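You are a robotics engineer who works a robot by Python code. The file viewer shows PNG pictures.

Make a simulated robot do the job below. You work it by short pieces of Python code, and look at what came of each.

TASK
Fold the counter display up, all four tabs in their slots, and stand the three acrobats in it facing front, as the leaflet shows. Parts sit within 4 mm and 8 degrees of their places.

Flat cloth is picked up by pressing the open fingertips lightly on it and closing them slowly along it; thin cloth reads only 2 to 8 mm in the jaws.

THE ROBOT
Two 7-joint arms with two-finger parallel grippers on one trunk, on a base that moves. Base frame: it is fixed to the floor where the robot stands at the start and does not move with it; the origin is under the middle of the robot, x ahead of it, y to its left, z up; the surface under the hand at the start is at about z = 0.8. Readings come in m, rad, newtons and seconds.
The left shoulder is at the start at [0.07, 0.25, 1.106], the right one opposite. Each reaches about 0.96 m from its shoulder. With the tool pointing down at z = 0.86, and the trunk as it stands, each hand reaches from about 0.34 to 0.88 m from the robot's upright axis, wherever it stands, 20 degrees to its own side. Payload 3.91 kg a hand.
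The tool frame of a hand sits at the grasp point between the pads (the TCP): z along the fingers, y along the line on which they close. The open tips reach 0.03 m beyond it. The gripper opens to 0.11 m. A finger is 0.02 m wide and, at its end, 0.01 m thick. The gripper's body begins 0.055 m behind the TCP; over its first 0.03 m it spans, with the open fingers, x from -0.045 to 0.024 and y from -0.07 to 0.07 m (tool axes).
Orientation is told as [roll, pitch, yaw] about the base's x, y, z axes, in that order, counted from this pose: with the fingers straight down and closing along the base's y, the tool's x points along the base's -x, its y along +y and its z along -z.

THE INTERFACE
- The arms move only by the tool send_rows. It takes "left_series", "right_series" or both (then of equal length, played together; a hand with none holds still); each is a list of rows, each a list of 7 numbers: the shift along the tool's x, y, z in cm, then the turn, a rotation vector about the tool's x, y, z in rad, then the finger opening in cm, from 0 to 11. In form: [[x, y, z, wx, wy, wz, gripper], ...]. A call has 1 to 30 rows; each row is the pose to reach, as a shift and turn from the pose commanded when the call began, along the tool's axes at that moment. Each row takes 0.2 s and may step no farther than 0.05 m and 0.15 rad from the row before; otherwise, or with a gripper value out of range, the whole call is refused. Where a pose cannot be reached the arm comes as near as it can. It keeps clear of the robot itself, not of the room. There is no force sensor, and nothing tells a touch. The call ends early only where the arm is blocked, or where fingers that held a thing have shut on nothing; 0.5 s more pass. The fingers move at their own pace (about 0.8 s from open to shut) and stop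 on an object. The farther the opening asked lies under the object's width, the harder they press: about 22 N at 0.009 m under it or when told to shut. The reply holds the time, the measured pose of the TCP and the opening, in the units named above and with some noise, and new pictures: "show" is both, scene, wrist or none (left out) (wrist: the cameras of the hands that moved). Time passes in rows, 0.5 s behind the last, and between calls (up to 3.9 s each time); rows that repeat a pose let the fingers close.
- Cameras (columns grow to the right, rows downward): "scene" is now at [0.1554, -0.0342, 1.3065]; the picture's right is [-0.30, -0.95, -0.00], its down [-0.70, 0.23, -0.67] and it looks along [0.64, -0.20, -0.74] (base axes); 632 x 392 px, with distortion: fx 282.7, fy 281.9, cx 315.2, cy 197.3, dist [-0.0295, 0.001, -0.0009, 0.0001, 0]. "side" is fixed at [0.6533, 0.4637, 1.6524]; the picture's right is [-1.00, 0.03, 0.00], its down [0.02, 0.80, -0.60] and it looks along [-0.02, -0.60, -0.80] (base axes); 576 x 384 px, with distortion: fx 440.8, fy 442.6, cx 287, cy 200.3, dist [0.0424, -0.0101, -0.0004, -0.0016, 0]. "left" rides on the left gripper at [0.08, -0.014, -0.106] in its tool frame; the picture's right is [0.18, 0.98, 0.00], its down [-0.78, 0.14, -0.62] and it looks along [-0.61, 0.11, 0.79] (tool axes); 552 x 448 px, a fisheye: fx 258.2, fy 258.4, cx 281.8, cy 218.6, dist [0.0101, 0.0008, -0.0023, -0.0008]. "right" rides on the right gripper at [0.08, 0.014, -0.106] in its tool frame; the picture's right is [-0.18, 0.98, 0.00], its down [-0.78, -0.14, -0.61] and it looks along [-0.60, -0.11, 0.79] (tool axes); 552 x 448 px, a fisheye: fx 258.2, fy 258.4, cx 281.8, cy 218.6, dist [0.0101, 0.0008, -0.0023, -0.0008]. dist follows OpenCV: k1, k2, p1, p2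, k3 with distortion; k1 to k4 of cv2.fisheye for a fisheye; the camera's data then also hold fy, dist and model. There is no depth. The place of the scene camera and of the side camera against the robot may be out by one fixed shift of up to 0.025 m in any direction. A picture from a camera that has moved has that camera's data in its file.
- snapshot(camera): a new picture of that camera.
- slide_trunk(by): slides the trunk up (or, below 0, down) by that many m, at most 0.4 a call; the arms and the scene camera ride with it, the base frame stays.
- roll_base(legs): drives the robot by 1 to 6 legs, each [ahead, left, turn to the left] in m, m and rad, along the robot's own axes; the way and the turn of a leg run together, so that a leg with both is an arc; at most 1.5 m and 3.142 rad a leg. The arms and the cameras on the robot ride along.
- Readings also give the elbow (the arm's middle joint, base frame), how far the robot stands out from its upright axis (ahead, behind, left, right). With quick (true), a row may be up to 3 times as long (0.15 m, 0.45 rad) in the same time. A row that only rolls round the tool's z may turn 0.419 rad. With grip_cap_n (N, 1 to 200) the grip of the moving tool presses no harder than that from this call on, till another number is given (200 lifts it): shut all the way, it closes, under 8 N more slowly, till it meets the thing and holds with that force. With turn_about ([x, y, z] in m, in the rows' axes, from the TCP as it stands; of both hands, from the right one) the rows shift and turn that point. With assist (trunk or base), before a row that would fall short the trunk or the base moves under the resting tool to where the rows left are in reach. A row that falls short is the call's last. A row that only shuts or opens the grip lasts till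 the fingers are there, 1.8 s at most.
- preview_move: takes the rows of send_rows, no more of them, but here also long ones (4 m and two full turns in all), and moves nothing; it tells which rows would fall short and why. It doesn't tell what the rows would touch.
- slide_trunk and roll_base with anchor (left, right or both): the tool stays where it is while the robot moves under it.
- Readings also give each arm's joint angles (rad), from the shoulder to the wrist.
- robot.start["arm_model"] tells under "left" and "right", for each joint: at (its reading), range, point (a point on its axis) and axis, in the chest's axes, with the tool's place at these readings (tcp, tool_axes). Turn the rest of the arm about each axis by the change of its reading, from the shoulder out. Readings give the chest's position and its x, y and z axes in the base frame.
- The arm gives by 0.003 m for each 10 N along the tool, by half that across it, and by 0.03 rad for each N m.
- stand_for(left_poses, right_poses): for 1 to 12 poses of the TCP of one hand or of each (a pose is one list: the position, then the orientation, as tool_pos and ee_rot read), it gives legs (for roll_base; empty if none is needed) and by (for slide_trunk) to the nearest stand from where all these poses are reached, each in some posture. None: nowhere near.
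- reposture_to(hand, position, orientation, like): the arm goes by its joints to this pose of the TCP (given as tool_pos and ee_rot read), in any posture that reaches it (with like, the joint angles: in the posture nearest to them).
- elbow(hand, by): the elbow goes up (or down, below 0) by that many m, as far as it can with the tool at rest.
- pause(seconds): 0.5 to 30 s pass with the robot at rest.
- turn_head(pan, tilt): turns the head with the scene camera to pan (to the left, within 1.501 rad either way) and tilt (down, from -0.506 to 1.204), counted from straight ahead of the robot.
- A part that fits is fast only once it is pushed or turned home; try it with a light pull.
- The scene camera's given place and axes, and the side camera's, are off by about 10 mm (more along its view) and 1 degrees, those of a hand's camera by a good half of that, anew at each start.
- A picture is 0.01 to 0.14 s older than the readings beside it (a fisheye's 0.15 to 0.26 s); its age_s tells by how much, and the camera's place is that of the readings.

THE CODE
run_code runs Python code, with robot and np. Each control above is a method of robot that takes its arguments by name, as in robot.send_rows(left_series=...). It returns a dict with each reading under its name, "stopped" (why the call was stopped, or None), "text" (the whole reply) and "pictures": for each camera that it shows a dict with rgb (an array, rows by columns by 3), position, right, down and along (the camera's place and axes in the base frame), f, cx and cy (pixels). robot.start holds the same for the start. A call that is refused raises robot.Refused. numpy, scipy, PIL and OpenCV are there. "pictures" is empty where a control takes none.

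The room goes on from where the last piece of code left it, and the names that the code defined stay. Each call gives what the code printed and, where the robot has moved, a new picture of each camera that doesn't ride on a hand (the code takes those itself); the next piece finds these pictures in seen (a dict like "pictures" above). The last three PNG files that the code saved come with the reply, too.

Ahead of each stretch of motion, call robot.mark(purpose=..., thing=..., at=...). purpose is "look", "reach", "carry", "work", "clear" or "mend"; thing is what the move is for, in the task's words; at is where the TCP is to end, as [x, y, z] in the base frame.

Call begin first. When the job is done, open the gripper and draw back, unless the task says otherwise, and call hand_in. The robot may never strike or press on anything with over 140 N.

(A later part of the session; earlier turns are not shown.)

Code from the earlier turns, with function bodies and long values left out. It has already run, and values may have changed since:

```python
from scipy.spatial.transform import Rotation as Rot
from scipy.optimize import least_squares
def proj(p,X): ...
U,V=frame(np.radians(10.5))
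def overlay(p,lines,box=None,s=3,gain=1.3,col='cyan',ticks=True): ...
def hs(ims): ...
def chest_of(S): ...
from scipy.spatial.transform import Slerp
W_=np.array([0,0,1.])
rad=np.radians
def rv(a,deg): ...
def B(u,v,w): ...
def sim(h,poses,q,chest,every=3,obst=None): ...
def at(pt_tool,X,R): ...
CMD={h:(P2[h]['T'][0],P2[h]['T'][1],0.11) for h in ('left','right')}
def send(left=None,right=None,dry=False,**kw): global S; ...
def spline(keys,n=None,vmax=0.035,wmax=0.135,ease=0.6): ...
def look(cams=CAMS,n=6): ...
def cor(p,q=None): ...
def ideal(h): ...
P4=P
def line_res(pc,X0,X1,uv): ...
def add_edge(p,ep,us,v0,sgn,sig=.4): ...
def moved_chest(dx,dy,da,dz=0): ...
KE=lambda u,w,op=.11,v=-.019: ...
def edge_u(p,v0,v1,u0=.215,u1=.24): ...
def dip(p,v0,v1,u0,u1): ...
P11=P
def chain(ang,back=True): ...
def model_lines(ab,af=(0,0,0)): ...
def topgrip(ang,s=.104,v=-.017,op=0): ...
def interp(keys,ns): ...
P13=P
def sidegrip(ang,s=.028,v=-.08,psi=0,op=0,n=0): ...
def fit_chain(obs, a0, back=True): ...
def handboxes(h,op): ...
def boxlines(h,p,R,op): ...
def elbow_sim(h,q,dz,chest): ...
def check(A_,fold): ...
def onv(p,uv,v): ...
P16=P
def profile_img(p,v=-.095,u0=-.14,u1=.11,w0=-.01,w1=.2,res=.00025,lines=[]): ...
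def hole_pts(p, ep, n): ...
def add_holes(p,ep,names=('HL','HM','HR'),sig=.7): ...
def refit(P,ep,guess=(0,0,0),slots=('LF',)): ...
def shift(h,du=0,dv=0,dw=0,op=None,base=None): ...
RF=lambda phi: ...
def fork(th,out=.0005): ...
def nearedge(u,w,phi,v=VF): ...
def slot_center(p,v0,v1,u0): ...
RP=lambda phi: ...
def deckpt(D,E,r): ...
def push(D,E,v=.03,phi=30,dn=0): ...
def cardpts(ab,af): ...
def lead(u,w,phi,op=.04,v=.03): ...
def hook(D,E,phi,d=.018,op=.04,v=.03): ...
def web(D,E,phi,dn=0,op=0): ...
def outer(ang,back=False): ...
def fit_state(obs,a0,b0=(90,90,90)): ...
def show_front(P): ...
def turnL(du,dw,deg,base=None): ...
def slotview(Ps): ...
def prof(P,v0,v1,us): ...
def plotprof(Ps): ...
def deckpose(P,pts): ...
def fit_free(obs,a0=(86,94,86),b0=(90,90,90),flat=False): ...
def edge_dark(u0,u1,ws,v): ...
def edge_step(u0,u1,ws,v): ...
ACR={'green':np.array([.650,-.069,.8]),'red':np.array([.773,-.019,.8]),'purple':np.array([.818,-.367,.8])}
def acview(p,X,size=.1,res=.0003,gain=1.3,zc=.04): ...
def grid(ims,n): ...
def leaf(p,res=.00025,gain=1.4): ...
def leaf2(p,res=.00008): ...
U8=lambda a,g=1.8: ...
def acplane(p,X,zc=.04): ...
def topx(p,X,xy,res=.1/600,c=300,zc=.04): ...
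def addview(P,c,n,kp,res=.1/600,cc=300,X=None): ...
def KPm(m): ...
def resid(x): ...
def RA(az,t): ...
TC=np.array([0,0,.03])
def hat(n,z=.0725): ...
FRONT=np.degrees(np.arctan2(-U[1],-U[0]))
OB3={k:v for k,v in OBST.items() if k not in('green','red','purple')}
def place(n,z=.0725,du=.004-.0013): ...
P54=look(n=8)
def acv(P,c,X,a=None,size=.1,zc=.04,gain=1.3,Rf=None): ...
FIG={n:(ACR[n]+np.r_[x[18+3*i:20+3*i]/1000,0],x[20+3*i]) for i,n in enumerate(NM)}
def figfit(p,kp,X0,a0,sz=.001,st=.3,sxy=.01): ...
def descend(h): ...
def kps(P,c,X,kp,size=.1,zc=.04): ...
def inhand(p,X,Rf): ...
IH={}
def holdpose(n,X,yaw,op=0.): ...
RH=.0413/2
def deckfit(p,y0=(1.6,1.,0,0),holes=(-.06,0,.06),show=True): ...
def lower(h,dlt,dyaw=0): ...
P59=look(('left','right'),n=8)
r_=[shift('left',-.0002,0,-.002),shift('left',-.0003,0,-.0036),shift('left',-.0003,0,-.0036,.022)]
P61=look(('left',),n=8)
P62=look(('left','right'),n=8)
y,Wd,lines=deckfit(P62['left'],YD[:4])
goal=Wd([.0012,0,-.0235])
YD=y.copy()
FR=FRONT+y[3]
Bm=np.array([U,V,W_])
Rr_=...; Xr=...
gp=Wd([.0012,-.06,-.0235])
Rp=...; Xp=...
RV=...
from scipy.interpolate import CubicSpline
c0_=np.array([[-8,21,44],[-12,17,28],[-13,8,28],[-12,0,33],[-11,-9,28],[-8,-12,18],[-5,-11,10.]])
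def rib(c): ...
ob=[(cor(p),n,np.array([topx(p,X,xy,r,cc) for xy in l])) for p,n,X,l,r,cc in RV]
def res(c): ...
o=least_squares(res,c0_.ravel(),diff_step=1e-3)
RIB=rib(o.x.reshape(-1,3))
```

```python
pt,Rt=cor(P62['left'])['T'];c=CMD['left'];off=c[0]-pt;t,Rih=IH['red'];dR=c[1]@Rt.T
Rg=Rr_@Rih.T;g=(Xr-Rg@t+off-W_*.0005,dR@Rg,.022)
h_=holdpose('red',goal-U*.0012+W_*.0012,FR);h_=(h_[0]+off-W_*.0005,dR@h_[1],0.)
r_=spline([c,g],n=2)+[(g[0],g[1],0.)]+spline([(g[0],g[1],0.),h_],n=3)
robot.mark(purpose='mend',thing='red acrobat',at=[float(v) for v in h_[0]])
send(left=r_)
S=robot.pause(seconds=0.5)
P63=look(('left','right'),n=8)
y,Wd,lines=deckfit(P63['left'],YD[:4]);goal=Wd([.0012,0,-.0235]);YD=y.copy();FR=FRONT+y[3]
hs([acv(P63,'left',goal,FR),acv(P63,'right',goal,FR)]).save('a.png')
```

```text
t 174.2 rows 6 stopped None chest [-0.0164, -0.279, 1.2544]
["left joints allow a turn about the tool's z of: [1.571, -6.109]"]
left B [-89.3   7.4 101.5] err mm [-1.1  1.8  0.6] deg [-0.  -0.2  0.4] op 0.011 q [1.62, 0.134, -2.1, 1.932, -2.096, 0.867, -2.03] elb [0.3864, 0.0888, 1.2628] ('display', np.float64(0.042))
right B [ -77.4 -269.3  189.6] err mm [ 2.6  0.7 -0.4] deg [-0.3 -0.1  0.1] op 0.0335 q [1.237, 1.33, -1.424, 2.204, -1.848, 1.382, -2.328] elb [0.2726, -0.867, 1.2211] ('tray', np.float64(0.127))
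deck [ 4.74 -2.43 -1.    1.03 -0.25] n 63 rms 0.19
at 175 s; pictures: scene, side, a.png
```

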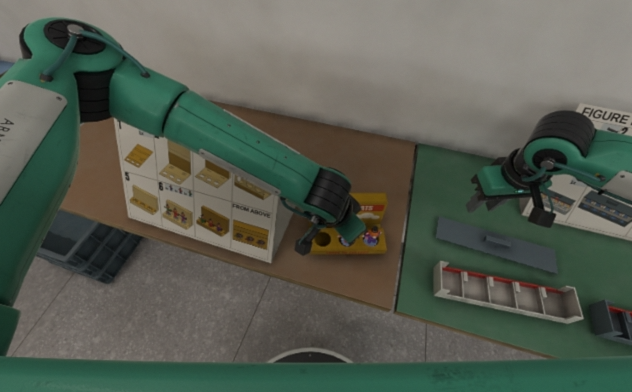

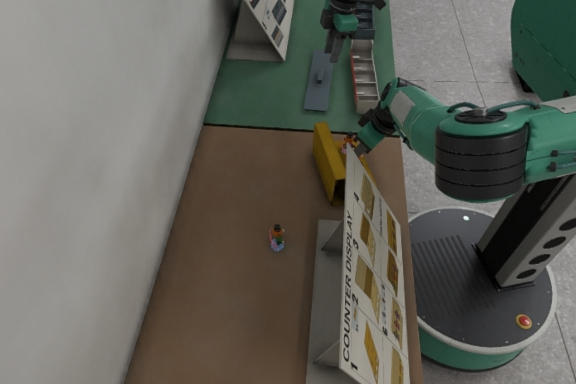

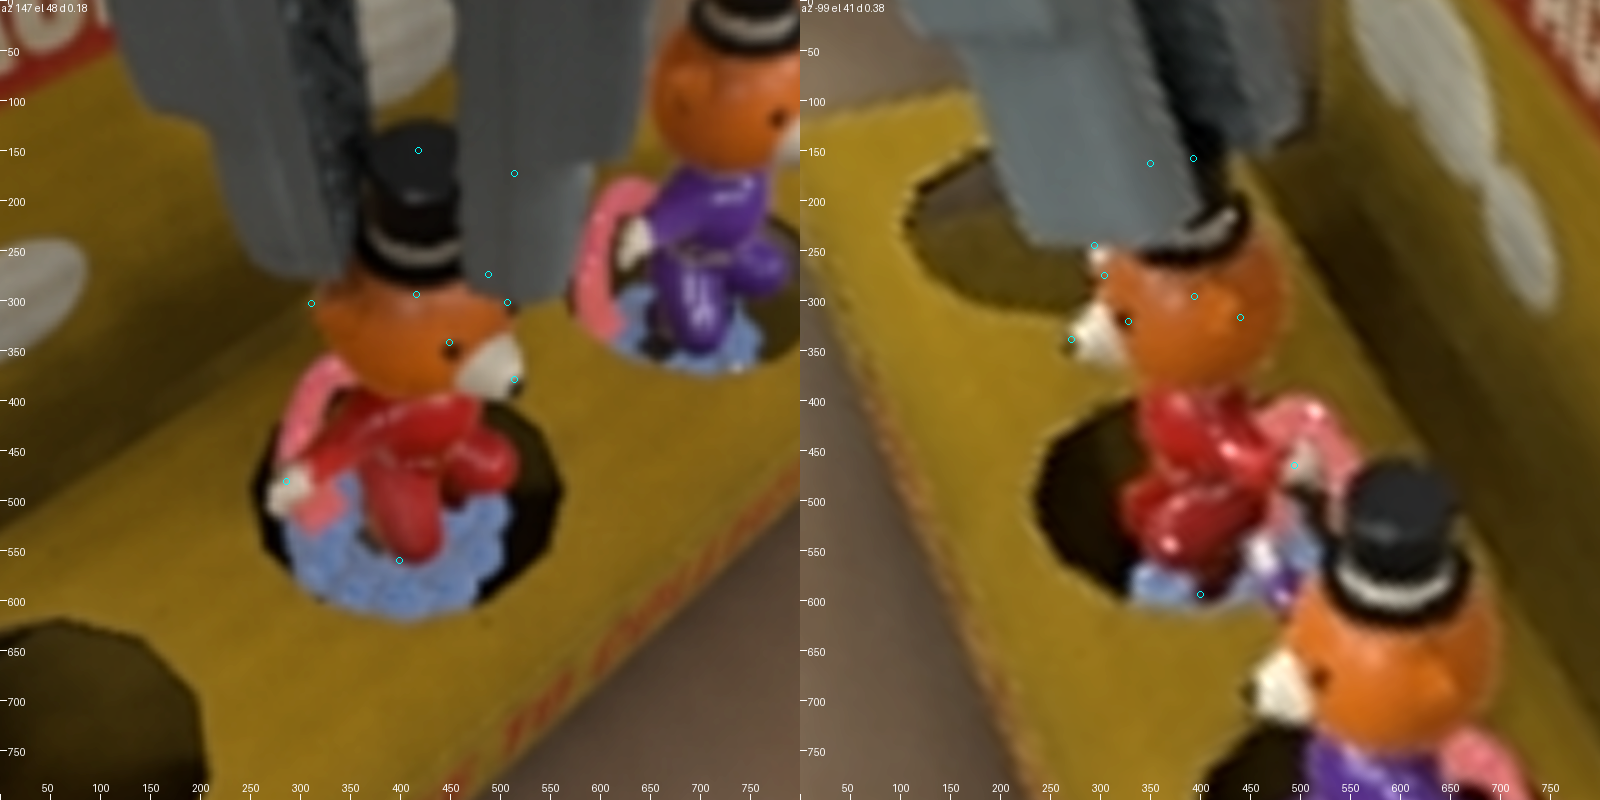

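```python
Xr,Rr_=figfit(P63['left'],kps(P63,'left',goal,dict(H=(417,158),N=(514,388),eR=(452,351),eL=(508,309),aR=(311,311),hR=(290,486),b=(399,554))),goal+W_*.001,FR,sxy=.005,st=6,sz=.0007)
print('red - goal',np.round(Bm@(Xr-goal)*1000,1),'axis',np.round(np.degrees(Bm@Rr_[:,2])[:2],1))
r_=[shift('left',-.0018,0,0),shift('left',-.002,0,-.0009),shift('left',-.002,0,-.0016),shift('left',-.002,0,-.0016,.022)]
robot.mark(purpose='mend',thing='red acrobat',at=[float(v) for v in r_[-1][0]])
send(left=r_)
S=robot.pause(seconds=0.5)
P64=look(('left','right'),n=8)
y,Wd,lines=deckfit(P64['left'],YD[:4]);goal=Wd([.0012,0,-.0235]);YD=y.copy();FR=FRONT+y[3]
hs([acv(P64,'left',goal,FR),acv(P64,'right',goal,FR)]).save('a.png')
```

```text
d [ 0.8 -0.6 -0.6] yaw -168.9 tilt [-1.  -1.7] sd [0.6 0.5 0.5 0.6 0.4 0.5] rms 0.61
red - goal [ 0.7 -0.7  0.4] axis [-1.5  1.3]
t 175.8 rows 4 stopped None chest [-0.016, -0.2792, 1.2544]
["left joints allow a turn about the tool's z of: [1.571, -6.109]"]
left B [-89.2   6.3 100.2] err mm [1.  0.7 0.9] deg [ 0.1 -0.2  0.1] op 0.0224 q [1.616, 0.133, -2.101, 1.93, -2.101, 0.867, -2.032] elb [0.3897, 0.0869, 1.262] ('display', np.float64(0.037))
right B [ -77.3 -269.6  189.4] err mm [ 2.7  0.4 -0.6] deg [-0.3 -0.1  0.1] op 0.0335 q [1.237, 1.33, -1.422, 2.206, -1.848, 1.382, -2.328] elb [0.2726, -0.867, 1.2211] ('tray', np.float64(0.127))
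deck [ 5.58 -2.84 -0.06  0.93 -0.26] n 58 rms 0.19
at 176 s; pictures: scene, side, a.png
```

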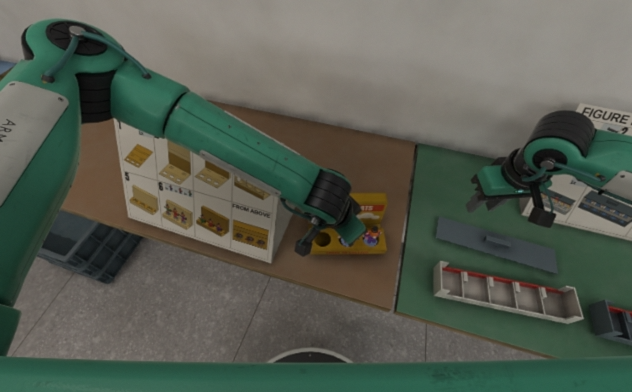

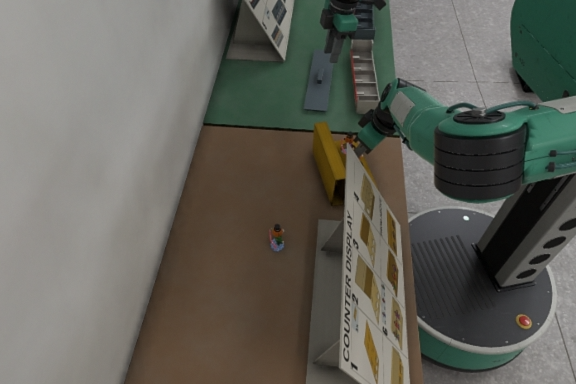

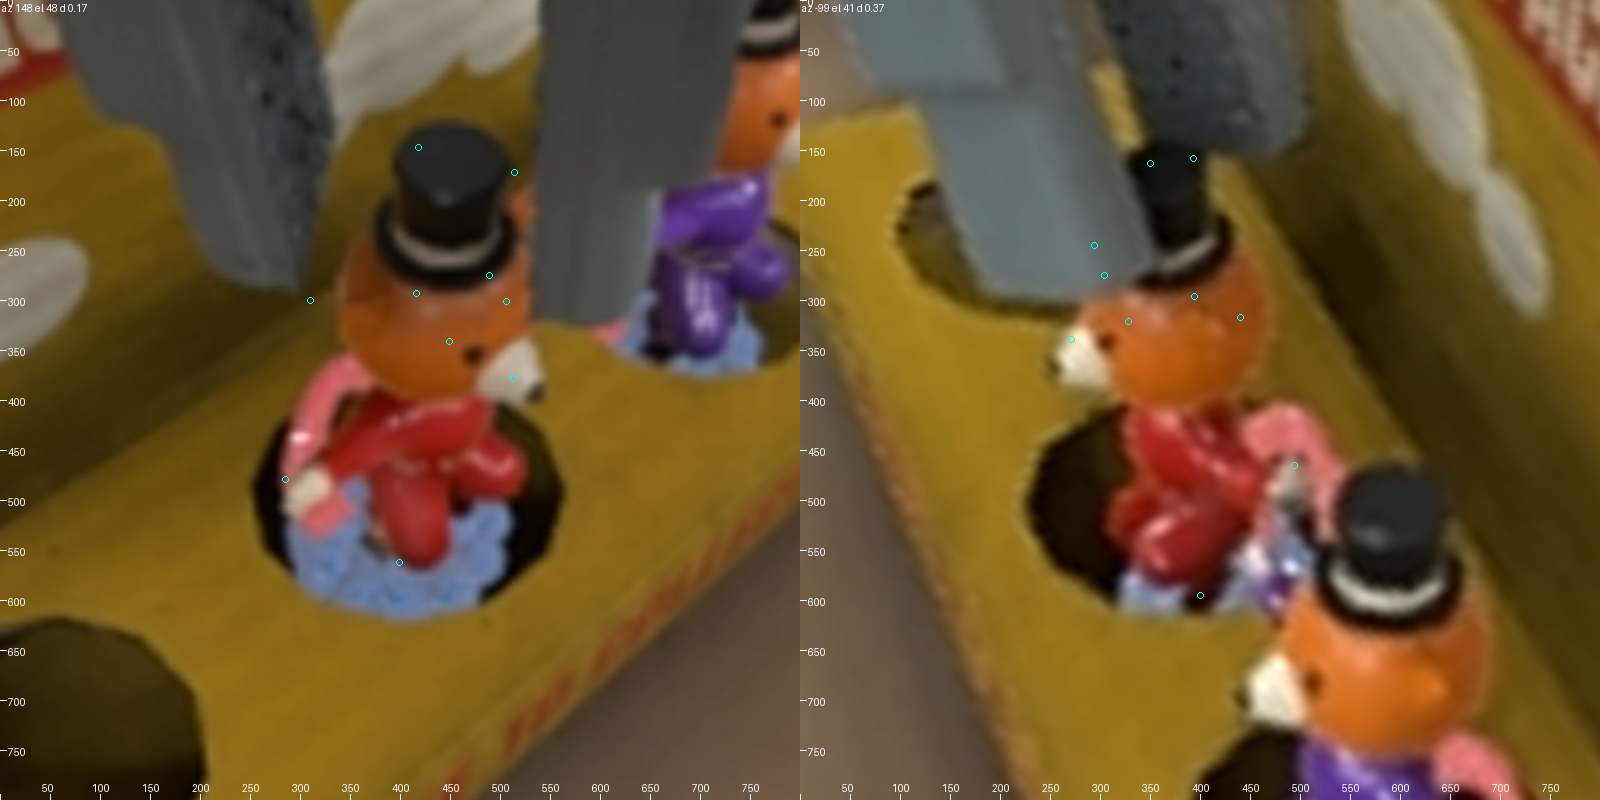

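```python
Xr,Rr_=figfit(P64['left'],kps(P64,'left',goal,dict(H=(450,159),N=(536,391),eR=(473,355),hR=(307,491),b=(401,562),c=(440,301))),goal,FR,sxy=.005,st=6,sz=.001)
print('red - goal',np.round(Bm@(Xr-goal)*1000,1),'axis',np.round(np.degrees(Bm@Rr_[:,2])[:2],1))
r_=[shift('left',0,0,.006,.026),shift('left',0,0,.018,.03),shift('left',0,0,.028,.034),shift('left',0,0,.032,.034)]
robot.mark(purpose='clear',thing='red acrobat',at=[float(v) for v in r_[-1][0]])
send(left=r_)
S=robot.pause(seconds=0.5)
P65=look(('left','right'),n=12)
y,Wd,lines=deckfit(P65['left'],YD[:4]);goal=Wd([.0012,0,-.0235]);YD=y.copy();FR=FRONT+y[3];gp=Wd([.0012,-.06,-.0235])
hs([acv(P65,'left',goal,FR),acv(P65,'right',goal,FR)]).save('a.png')
hs([acv(P65,'left',gp,FR),acv(P65,'right',gp,FR)]).save('b.png')
```

```text
d [-0.1  0.   0.4] yaw -167.8 tilt [ 1.1 -2.7] sd [0.6 0.5 0.7 0.7 0.5 0.5] rms 0.37
red - goal [-0.   0.1  0.4] axis [-2.8 -0.6]
t 177.6 rows 4 stopped None chest [-0.0167, -0.2788, 1.256]
["left joints allow a turn about the tool's z of: [1.745, -6.109]"]
left B [-90.6   6.6 131.9] err mm [-0.4  1.   0.6] deg [ 0.1  0.  -0. ] op 0.0343 q [1.681, 0.141, -2.08, 1.965, -2.03, 0.873, -2.047] elb [0.3825, 0.0931, 1.2905] ('display', np.float64(0.035))
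right B [ -77.3 -269.5  189.3] err mm [ 2.7  0.5 -0.7] deg [-0.3 -0.1  0.1] op 0.0335 q [1.237, 1.33, -1.428, 2.204, -1.852, 1.379, -2.328] elb [0.27, -0.8703, 1.2245] ('tray', np.float64(0.126))
deck [ 4.89 -3.57 -0.18  0.98 -0.29] n 58 rms 0.16
at 178 s; pictures: scene, side, a.png, b.png
```

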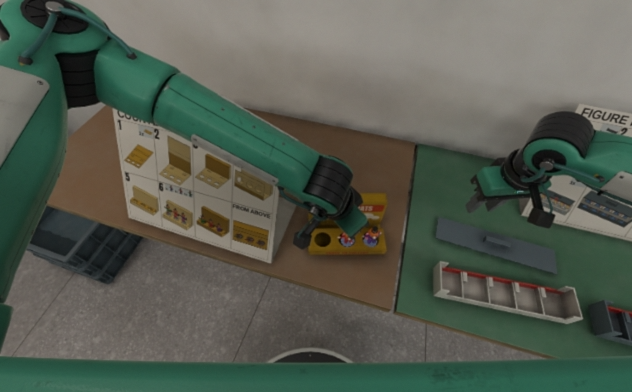

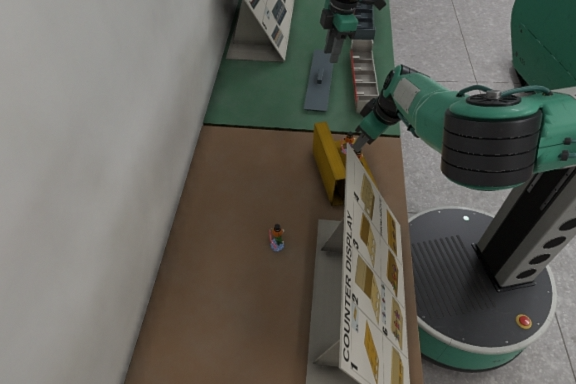

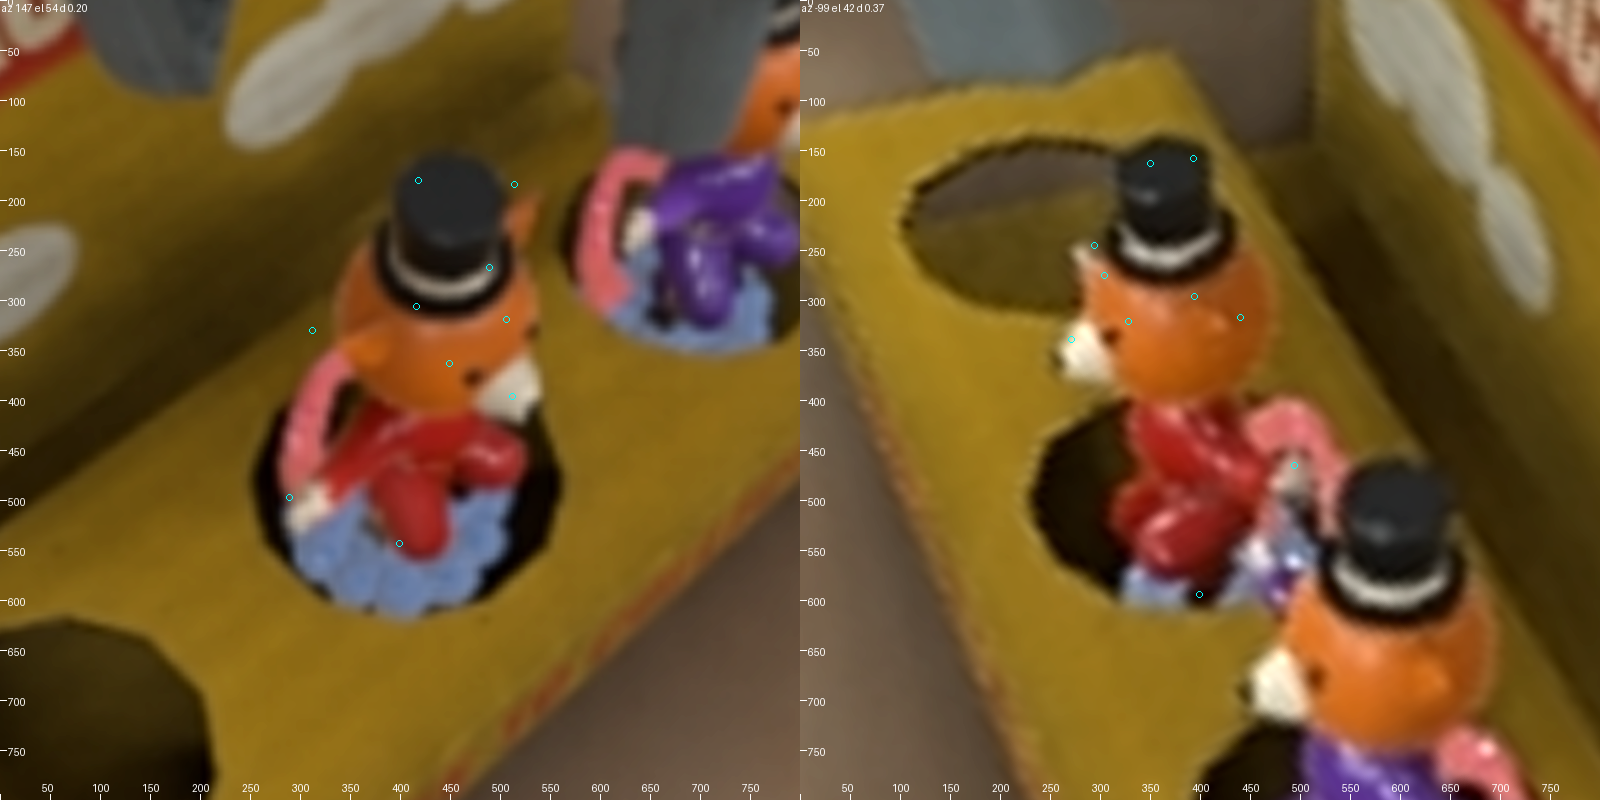

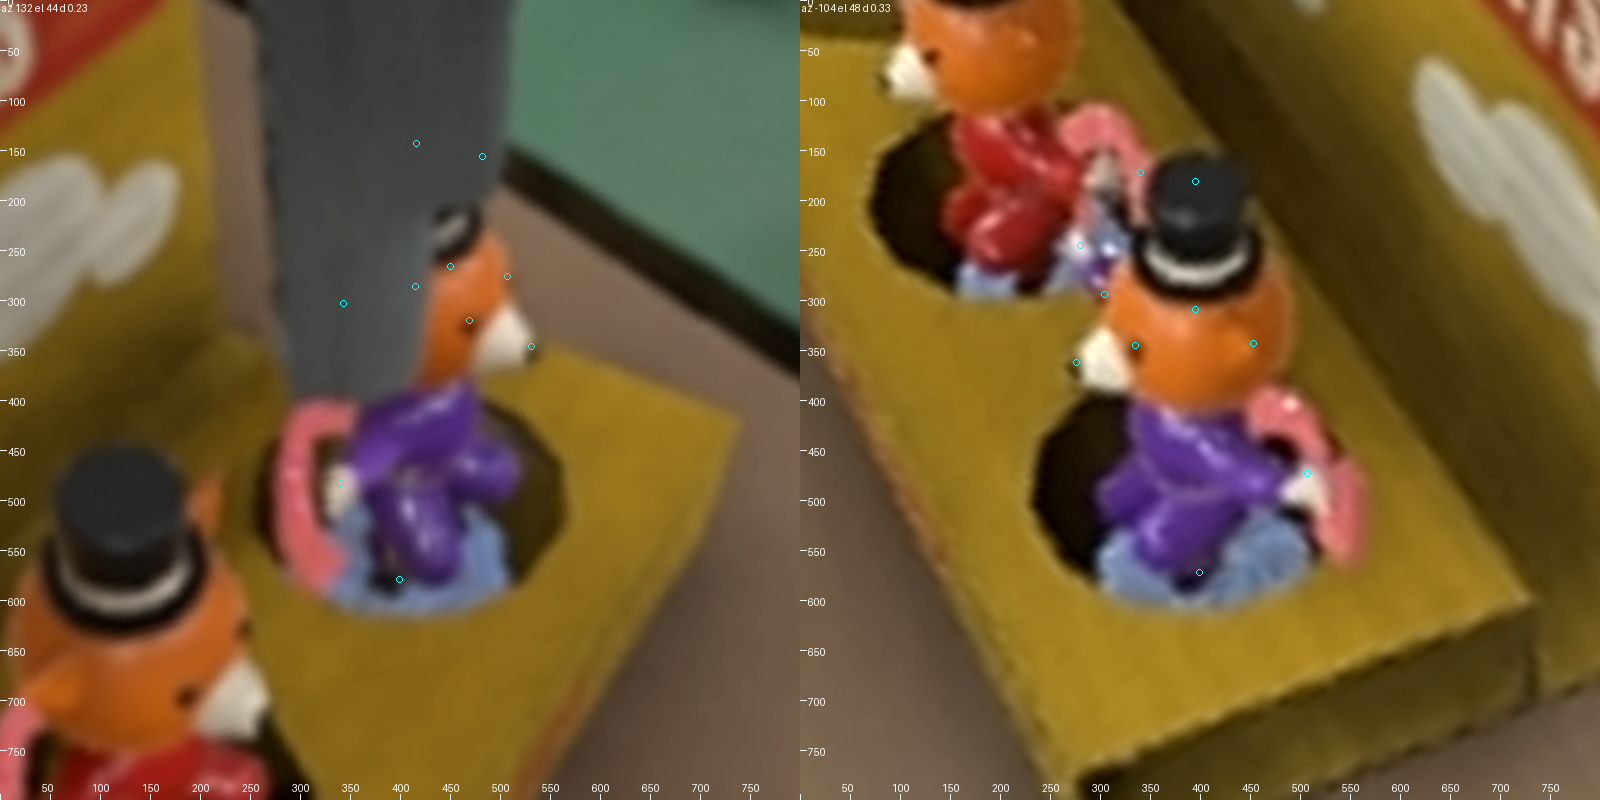

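```python
Xr,Rr_=figfit(P65['left'],kps(P65,'left',goal,dict(H=(449,197),N=(535,412),eR=(473,379),eL=(533,333),aR=(336,345),aL=(540,195),hR=(307,507),b=(403,546),c=(437,316))),goal,FR,sxy=.005,st=6,sz=.001)
print('red - goal',np.round(Bm@(Xr-goal)*1000,1),'axis',np.round(np.degrees(Bm@Rr_[:,2])[:2],1))
AIM=np.array([.0004,.0018,-.0235])
pt,Rt=cor(P65['left'])['T'];c=CMD['left'];off=c[0]-pt;t,Rih=IH['red'];dR=c[1]@Rt.T
Rg=Rr_@Rih.T;g=(Xr-Rg@t+off-W_*.0008-U*.0008,dR@Rg,.022)
h_=holdpose('red',Wd(AIM)+W_*.0018,FR);h_=(h_[0]+off-W_*.0008-U*.0005,dR@h_[1],0.)
r_=spline([c,g],n=5)+[(g[0],g[1],0.)]+spline([(g[0]+W_*.0015,g[1],0.),h_],n=3)
robot.mark(purpose='mend',thing='red acrobat',at=[float(v) for v in h_[0]])
send(left=r_)
S=robot.pause(seconds=0.5)
P66=look(('left','right'),n=8)
y,Wd,lines=deckfit(P66['left'],YD[:4]);goal=Wd(AIM);YD=y.copy();FR=FRONT+y[3]
hs([acv(P66,'left',goal,FR),acv(P66,'right',goal,FR)]).save('a.png')
```

```text
d [-0.6 -0.1  0.7] yaw -169.1 tilt [ 0.8 -2.5] sd [0.6 0.6 0.7 0.5 0.4 0.5] rms 0.48
red - goal [-0.6 -0.   0.7] axis [-2.6 -0.3]
t 181.5 rows 9 stopped None chest [-0.0168, -0.2787, 1.256]
["left joints allow a turn about the tool's z of: [1.571, -6.109]"]
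left B [-89.9   7.8 102.7] err mm [-1.7  2.3  0.5] deg [-0.2 -0.3 -0.2] op 0.0113 q [1.628, 0.133, -2.112, 1.934, -2.105, 0.853, -2.03] elb [0.3864, 0.0896, 1.268] ('display', np.float64(0.041))
right B [ -77.4 -269.3  189.5] err mm [ 2.6  0.7 -0.5] deg [-0.3 -0.1  0.1] op 0.0335 q [1.237, 1.33, -1.428, 2.204, -1.852, 1.379, -2.328] elb [0.27, -0.8703, 1.2245] ('tray', np.float64(0.126))
deck [ 4.58 -2.59 -0.68  1.14 -0.27] n 62 rms 0.15
at 182 s; pictures: scene, side, a.png
```

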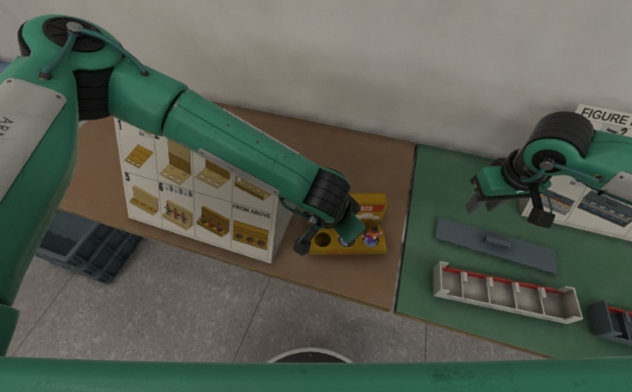

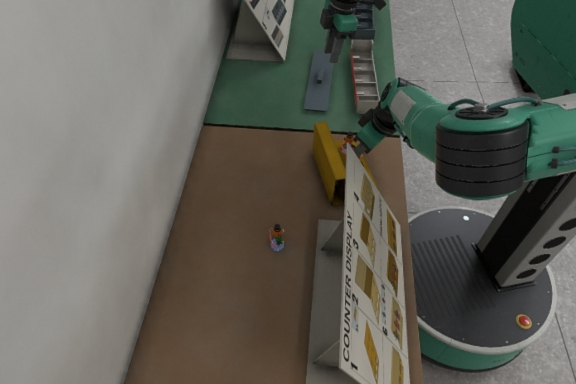

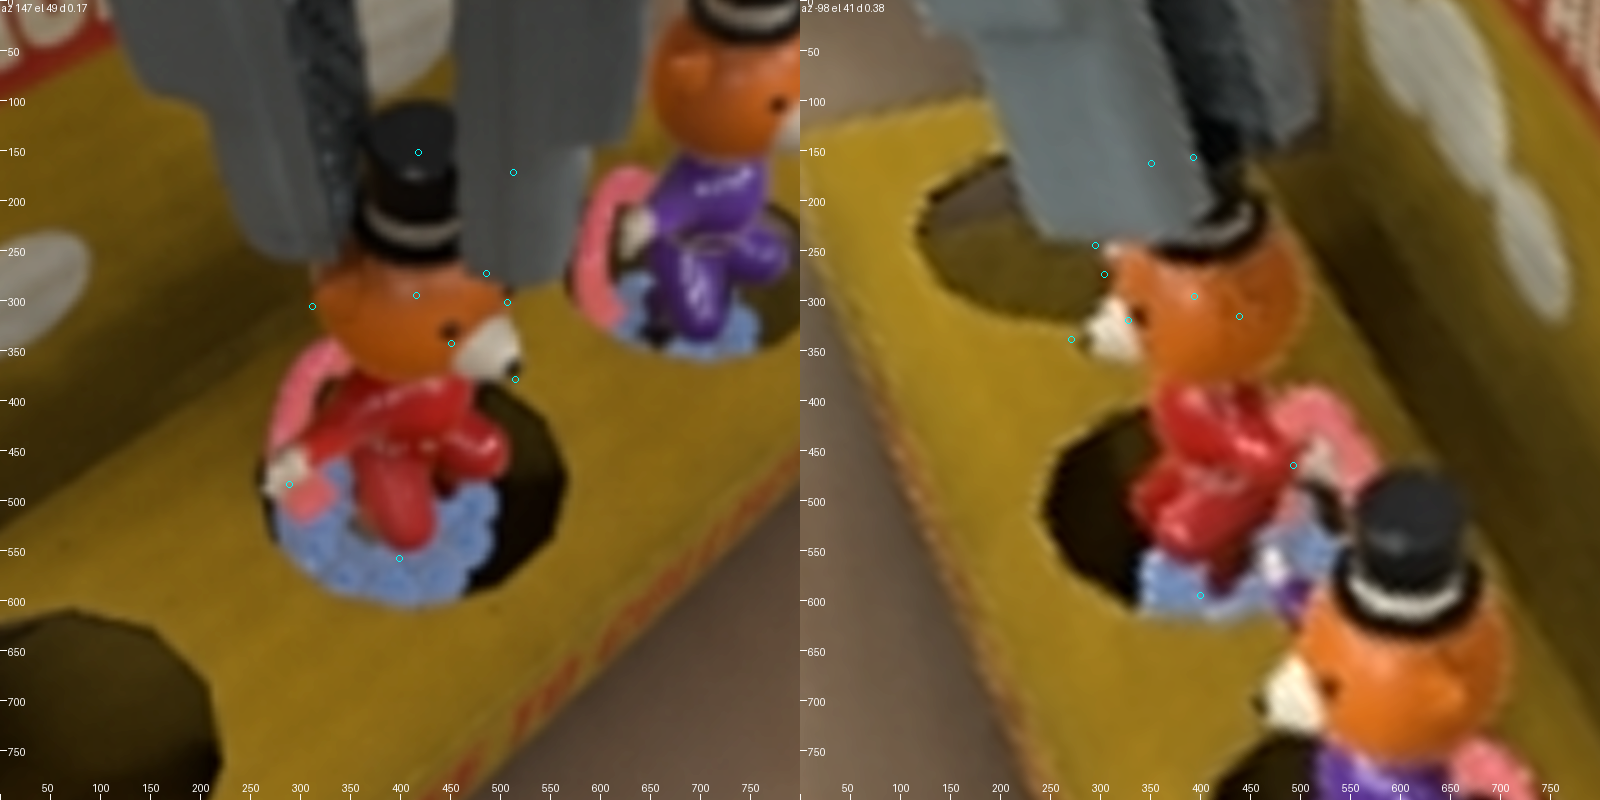

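```python
r_=[shift('left',-.0024,.0008,0),shift('left',-.003,.001,-.0005),shift('left',-.003,.001,-.0011)]
robot.mark(purpose='mend',thing='red acrobat',at=[float(v) for v in r_[-1][0]])
send(left=r_)
S=robot.pause(seconds=0.5)
P67=look(('left','right'),n=8)
y,Wd,lines=deckfit(P67['left'],YD[:4]);goal=Wd(AIM);YD=y.copy();FR=FRONT+y[3]
hs([acv(P67,'left',goal,FR),acv(P67,'right',goal,FR)]).save('a.png')
```

```text
t 182.7 rows 3 stopped None chest [-0.0168, -0.2789, 1.2559]
["left joints allow a turn about the tool's z of: [1.571, -6.109]"]
left B [-92.3   8.  102.2] err mm [-1.1  1.5  1.1] deg [-0.2 -0.3 -0.2] op 0.0113 q [1.627, 0.134, -2.112, 1.943, -2.114, 0.859, -2.021] elb [0.3869, 0.09, 1.2674] ('display', np.float64(0.044))
right B [ -77.4 -269.5  189.5] err mm [ 2.6  0.5 -0.5] deg [-0.3 -0.1  0.1] op 0.0335 q [1.237, 1.33, -1.428, 2.204, -1.852, 1.379, -2.328] elb [0.27, -0.8703, 1.2245] ('tray', np.float64(0.126))
deck [ 4.69 -3.57  0.17  1.03 -0.23] n 62 rms 0.2
at 183 s; pictures: scene, side, a.png
```

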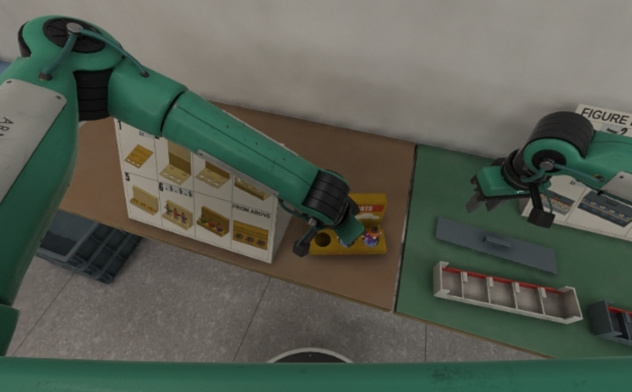

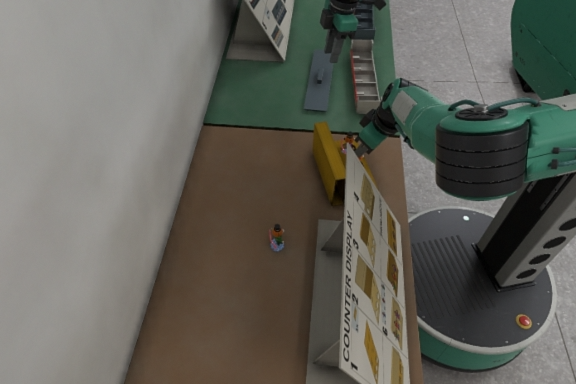

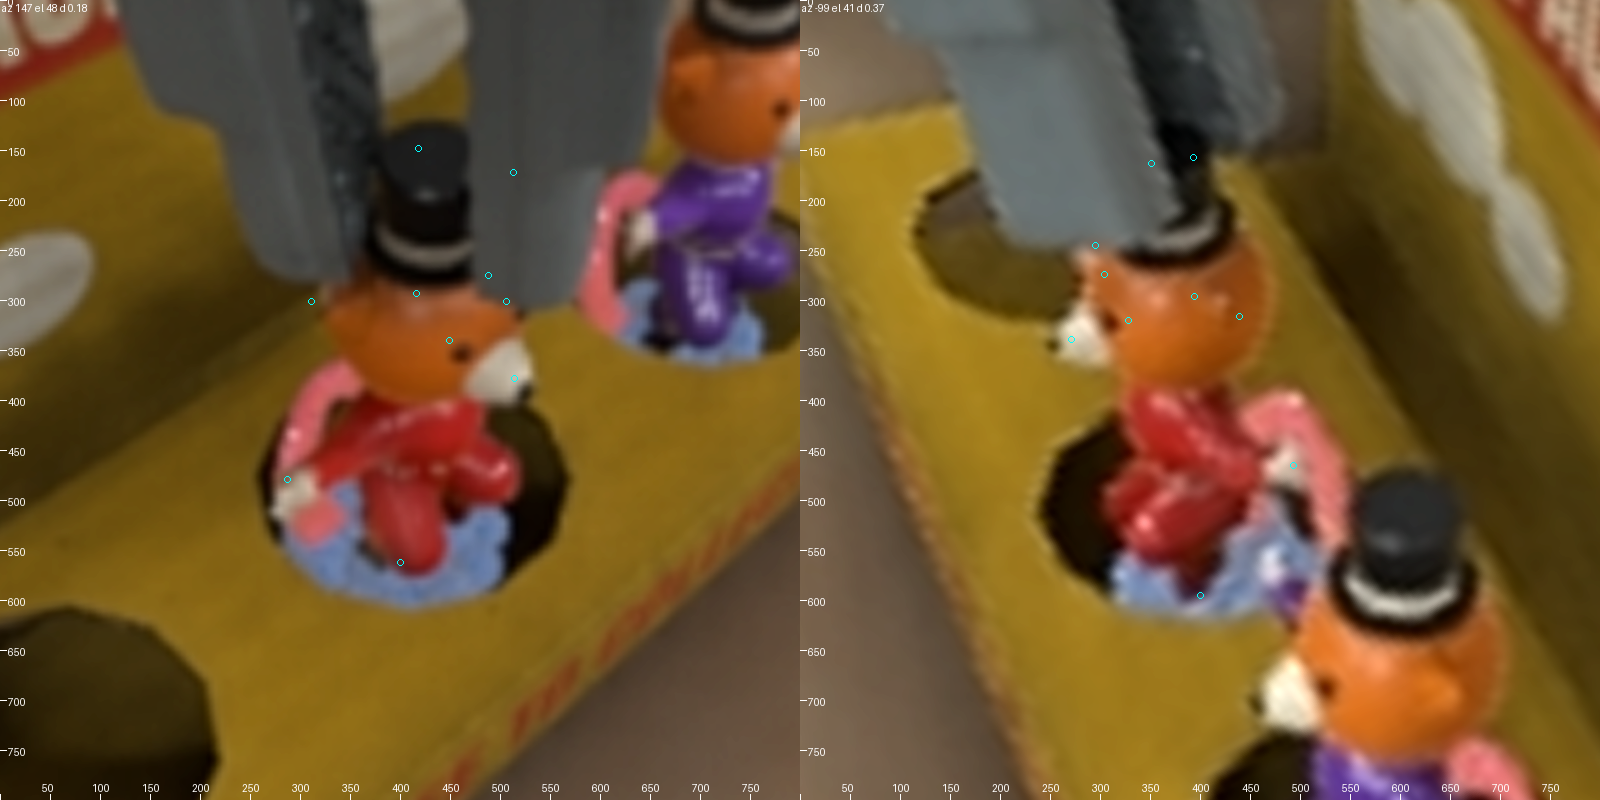

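```python
r_=[shift('left',.0009,-.0007,-.0002),shift('left',.0009,-.0007,-.0014),shift('left',.0009,-.0007,-.0014,.022)]
robot.mark(purpose='mend',thing='red acrobat',at=[float(v) for v in r_[-1][0]])
send(left=r_)
S=robot.pause(seconds=0.5)
P68=look(('left','right'),n=8)
y,Wd,lines=deckfit(P68['left'],YD[:4]);goal=Wd(AIM);YD=y.copy();FR=FRONT+y[3]
hs([acv(P68,'left',goal,FR),acv(P68,'right',goal,FR)]).save('a.png')
```

```text
t 184.1 rows 3 stopped None chest [-0.0168, -0.2788, 1.256]
["left joints allow a turn about the tool's z of: [1.571, -6.109]"]
left B [-91.    7.4 102. ] err mm [-0.7  1.6  2.3] deg [-0.1 -0.2 -0.2] op 0.0224 q [1.625, 0.131, -2.112, 1.936, -2.108, 0.855, -2.026] elb [0.3863, 0.0873, 1.2677] ('display', np.float64(0.039))
right B [ -77.4 -269.4  189.5] err mm [ 2.6  0.6 -0.5] deg [-0.3 -0.1  0.1] op 0.0335 q [1.237, 1.33, -1.428, 2.204, -1.852, 1.379, -2.328] elb [0.27, -0.8703, 1.2245] ('tray', np.float64(0.126))
deck [ 4.46 -2.7  -0.17  1.2  -0.26] n 60 rms 0.18
at 185 s; pictures: scene, side, a.png
```

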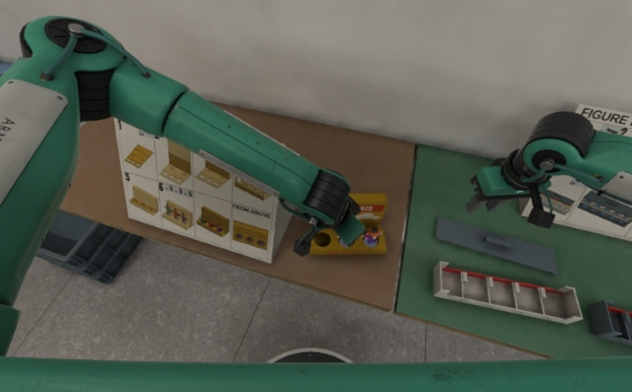

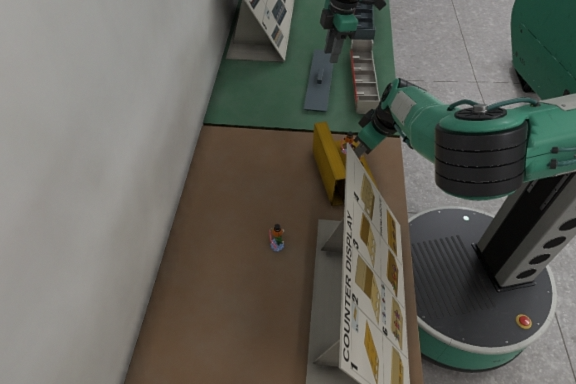

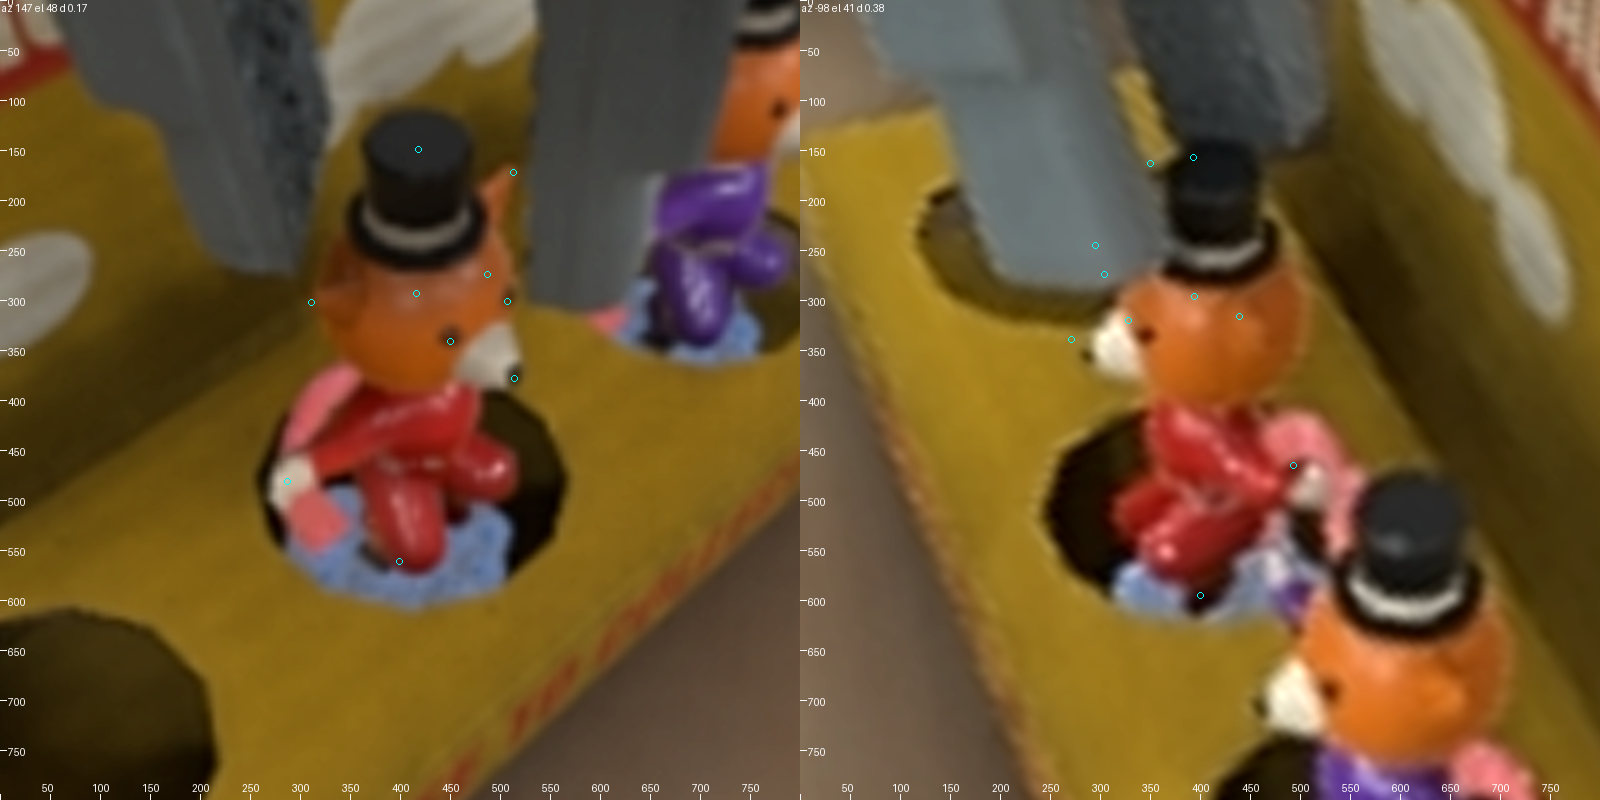

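```python
Xr,Rr_=figfit(P68['left'],kps(P68,'left',goal,dict(H=(419,145),N=(514,375),eR=(451,336),eL=(508,296),aR=(311,298),aL=(514,167),hR=(290,479),b=(401,563),c=(417,290))),goal,FR,sxy=.005,st=6,sz=.0005)
print('red - aim',np.round(Bm@(Xr-goal)*1000,1),'axis',np.round(np.degrees(Bm@Rr_[:,2])[:2],1))
Xg,Rg_=figfit(P59['left'],kps(P59,'left',FIG['green'][0],dict(H=(399,110),N=(380,347),eR=(349,286),eL=(427,291),aR=(268,196),aL=(534,209),hR=(195,342),hL=(563,362),b=(405,640),c=(399,273))),*FIG['green'],sxy=.002,st=3)
print('green axis',np.degrees(Rg_[:2,2]))
cl=CMD['left'];RG=RA(-128,5);gg=at(TC,hat('green',.0718),RG)
sl=Slerp([0,1],Rot.from_matrix([cl[1],RG]));sr=lambda t:sl(t).as_matrix()
kL=[cl,(cl[0]+W_*.028,cl[1],.03,2.),(B(-.075,.008,.175),sr(.12),.034),(B(.01,.015,.2),sr(.45),.034),(B(.125,.06,.19),sr(.85),.034),(gg+W_*.048-V*.03,sr(.98),.034),(gg+W_*.026,RG,.034,2.2)]
pl=spline(kL);print(len(pl));sim('left',pl,S['left_joint angles'],chest_of(S),2,OB3)
send(left=pl,dry=True)
```

```text
d [-0.4 -0.   0.2] yaw -168.4 tilt [0.2 0.6] sd [0.6 0.5 0.4 0.5 0.4 0.5] rms 0.4
red - aim [-0.4  0.   0.2] axis [ 0.6 -0.3]
d [-1.1 -0.4  0.6] yaw -162.6 tilt [-0.6 -0.7] sd [1.2 0.8 0.7 1.2 0.7 0.8] rms 0.56
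green axis [-0.6826  0.5743]
20
0 [ 0.438 -0.282  0.904] [ 1.62  0.12 -2.11  1.92 -2.08  0.85 -2.04] err 0.00 elb [0.39 0.08 1.27] ('display', np.float64(0.035))
2 [ 0.438 -0.282  0.931] [ 1.67  0.13 -2.08  1.95 -2.03  0.87 -2.05] err 0.00 elb [0.39 0.09 1.29] ('display', np.float64(0.033))
4 [ 0.46  -0.275  0.982] [ 1.74  0.15 -2.    1.93 -1.87  0.98 -1.91] err 0.00 elb [0.38 0.09 1.32] ('display', np.float64(0.055))
6 [ 0.497 -0.266  0.997] [ 1.75  0.14 -1.96  1.82 -1.76  1.04 -1.81] err 0.00 elb [0.38 0.09 1.32] ('display', np.float64(0.063))
8 [ 0.54  -0.254  1.002] [ 1.74  0.13 -1.95  1.67 -1.67  1.1  -1.71] err 0.00 elb [0.38 0.09 1.32] ('leaflet', np.float64(0.058))
10 [ 0.585 -0.234  1.   ] [ 1.71  0.11 -1.94  1.5  -1.59  1.16 -1.64] err 0.00 elb [0.39 0.08 1.31] ('leaflet', np.float64(0.055))
12 [ 0.627 -0.206  0.995] [ 1.68  0.09 -1.94  1.32 -1.52  1.21 -1.56] err 0.00 elb [0.39 0.07 1.29] ('leaflet', np.float64(0.067))
14 [ 0.648 -0.164  0.981] [ 1.65  0.12 -1.95  1.23 -1.48  1.24 -1.49] err 0.00 elb [0.39 0.08 1.28] ('leaflet', np.float64(0.074))
16 [ 0.652 -0.103  0.948] [ 1.61  0.2  -1.98  1.21 -1.48  1.22 -1.45] err 0.00 elb [0.38 0.11 1.26] ('leaflet', np.float64(0.065))
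18 [ 0.647 -0.079  0.931] [ 1.59  0.24 -2.    1.23 -1.49  1.19 -1.45] err 0.00 elb [0.37 0.13 1.26] ('leaflet', np.float64(0.049))
19 [ 0.647 -0.076  0.928] [ 1.59  0.25 -2.    1.23 -1.5   1.19 -1.44] err 0.00 elb [0.37 0.13 1.26] ('leaflet', np.float64(0.046))
PREVIEW 20 every row is in reach
at 185 s; pictures: scene, side
```

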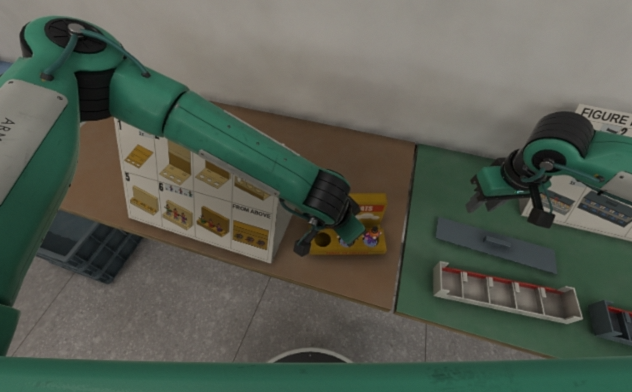

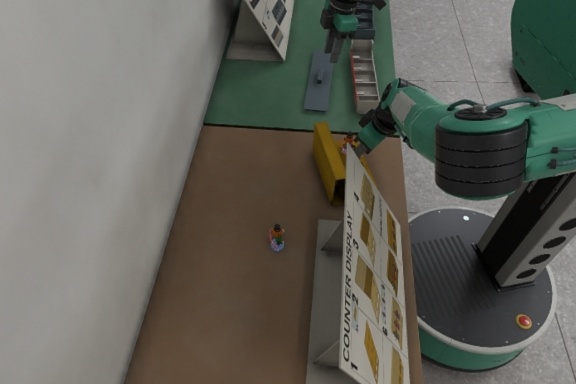

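```python
robot.mark(purpose='reach',thing='green acrobat',at=[float(v) for v in gg])
send(left=pl)
S=robot.pause(seconds=0.5)
P69=look(('left','right'),n=8)
hs([overlay(cor(P69['left']),[],None,1.6),acv(P69,'left',*FIG['green'])]).save('a.png')
```

```text
t 189.1 rows 20 stopped None chest [-0.0154, -0.2797, 1.2563]
["left joints allow a turn about the tool's z of: [1.571, -4.538]"]
left B [150.7 173.  129.2] err mm [-0.6  0.9  3.1] deg [-0.1 -0.1 -0.2] op 0.0335 q [1.602, 0.265, -2.0, 1.26, -1.503, 1.187, -1.431] elb [0.3711, 0.1372, 1.2591] ('green', np.float64(0.028))
right B [ -77.4 -269.6  189.4] err mm [ 2.6  0.4 -0.6] deg [-0.3 -0.1  0.1] op 0.0335 q [1.237, 1.332, -1.428, 2.206, -1.85, 1.379, -2.328] elb [0.27, -0.8703, 1.2245] ('tray', np.float64(0.127))
at 190 s; pictures: scene, side, a.png
```

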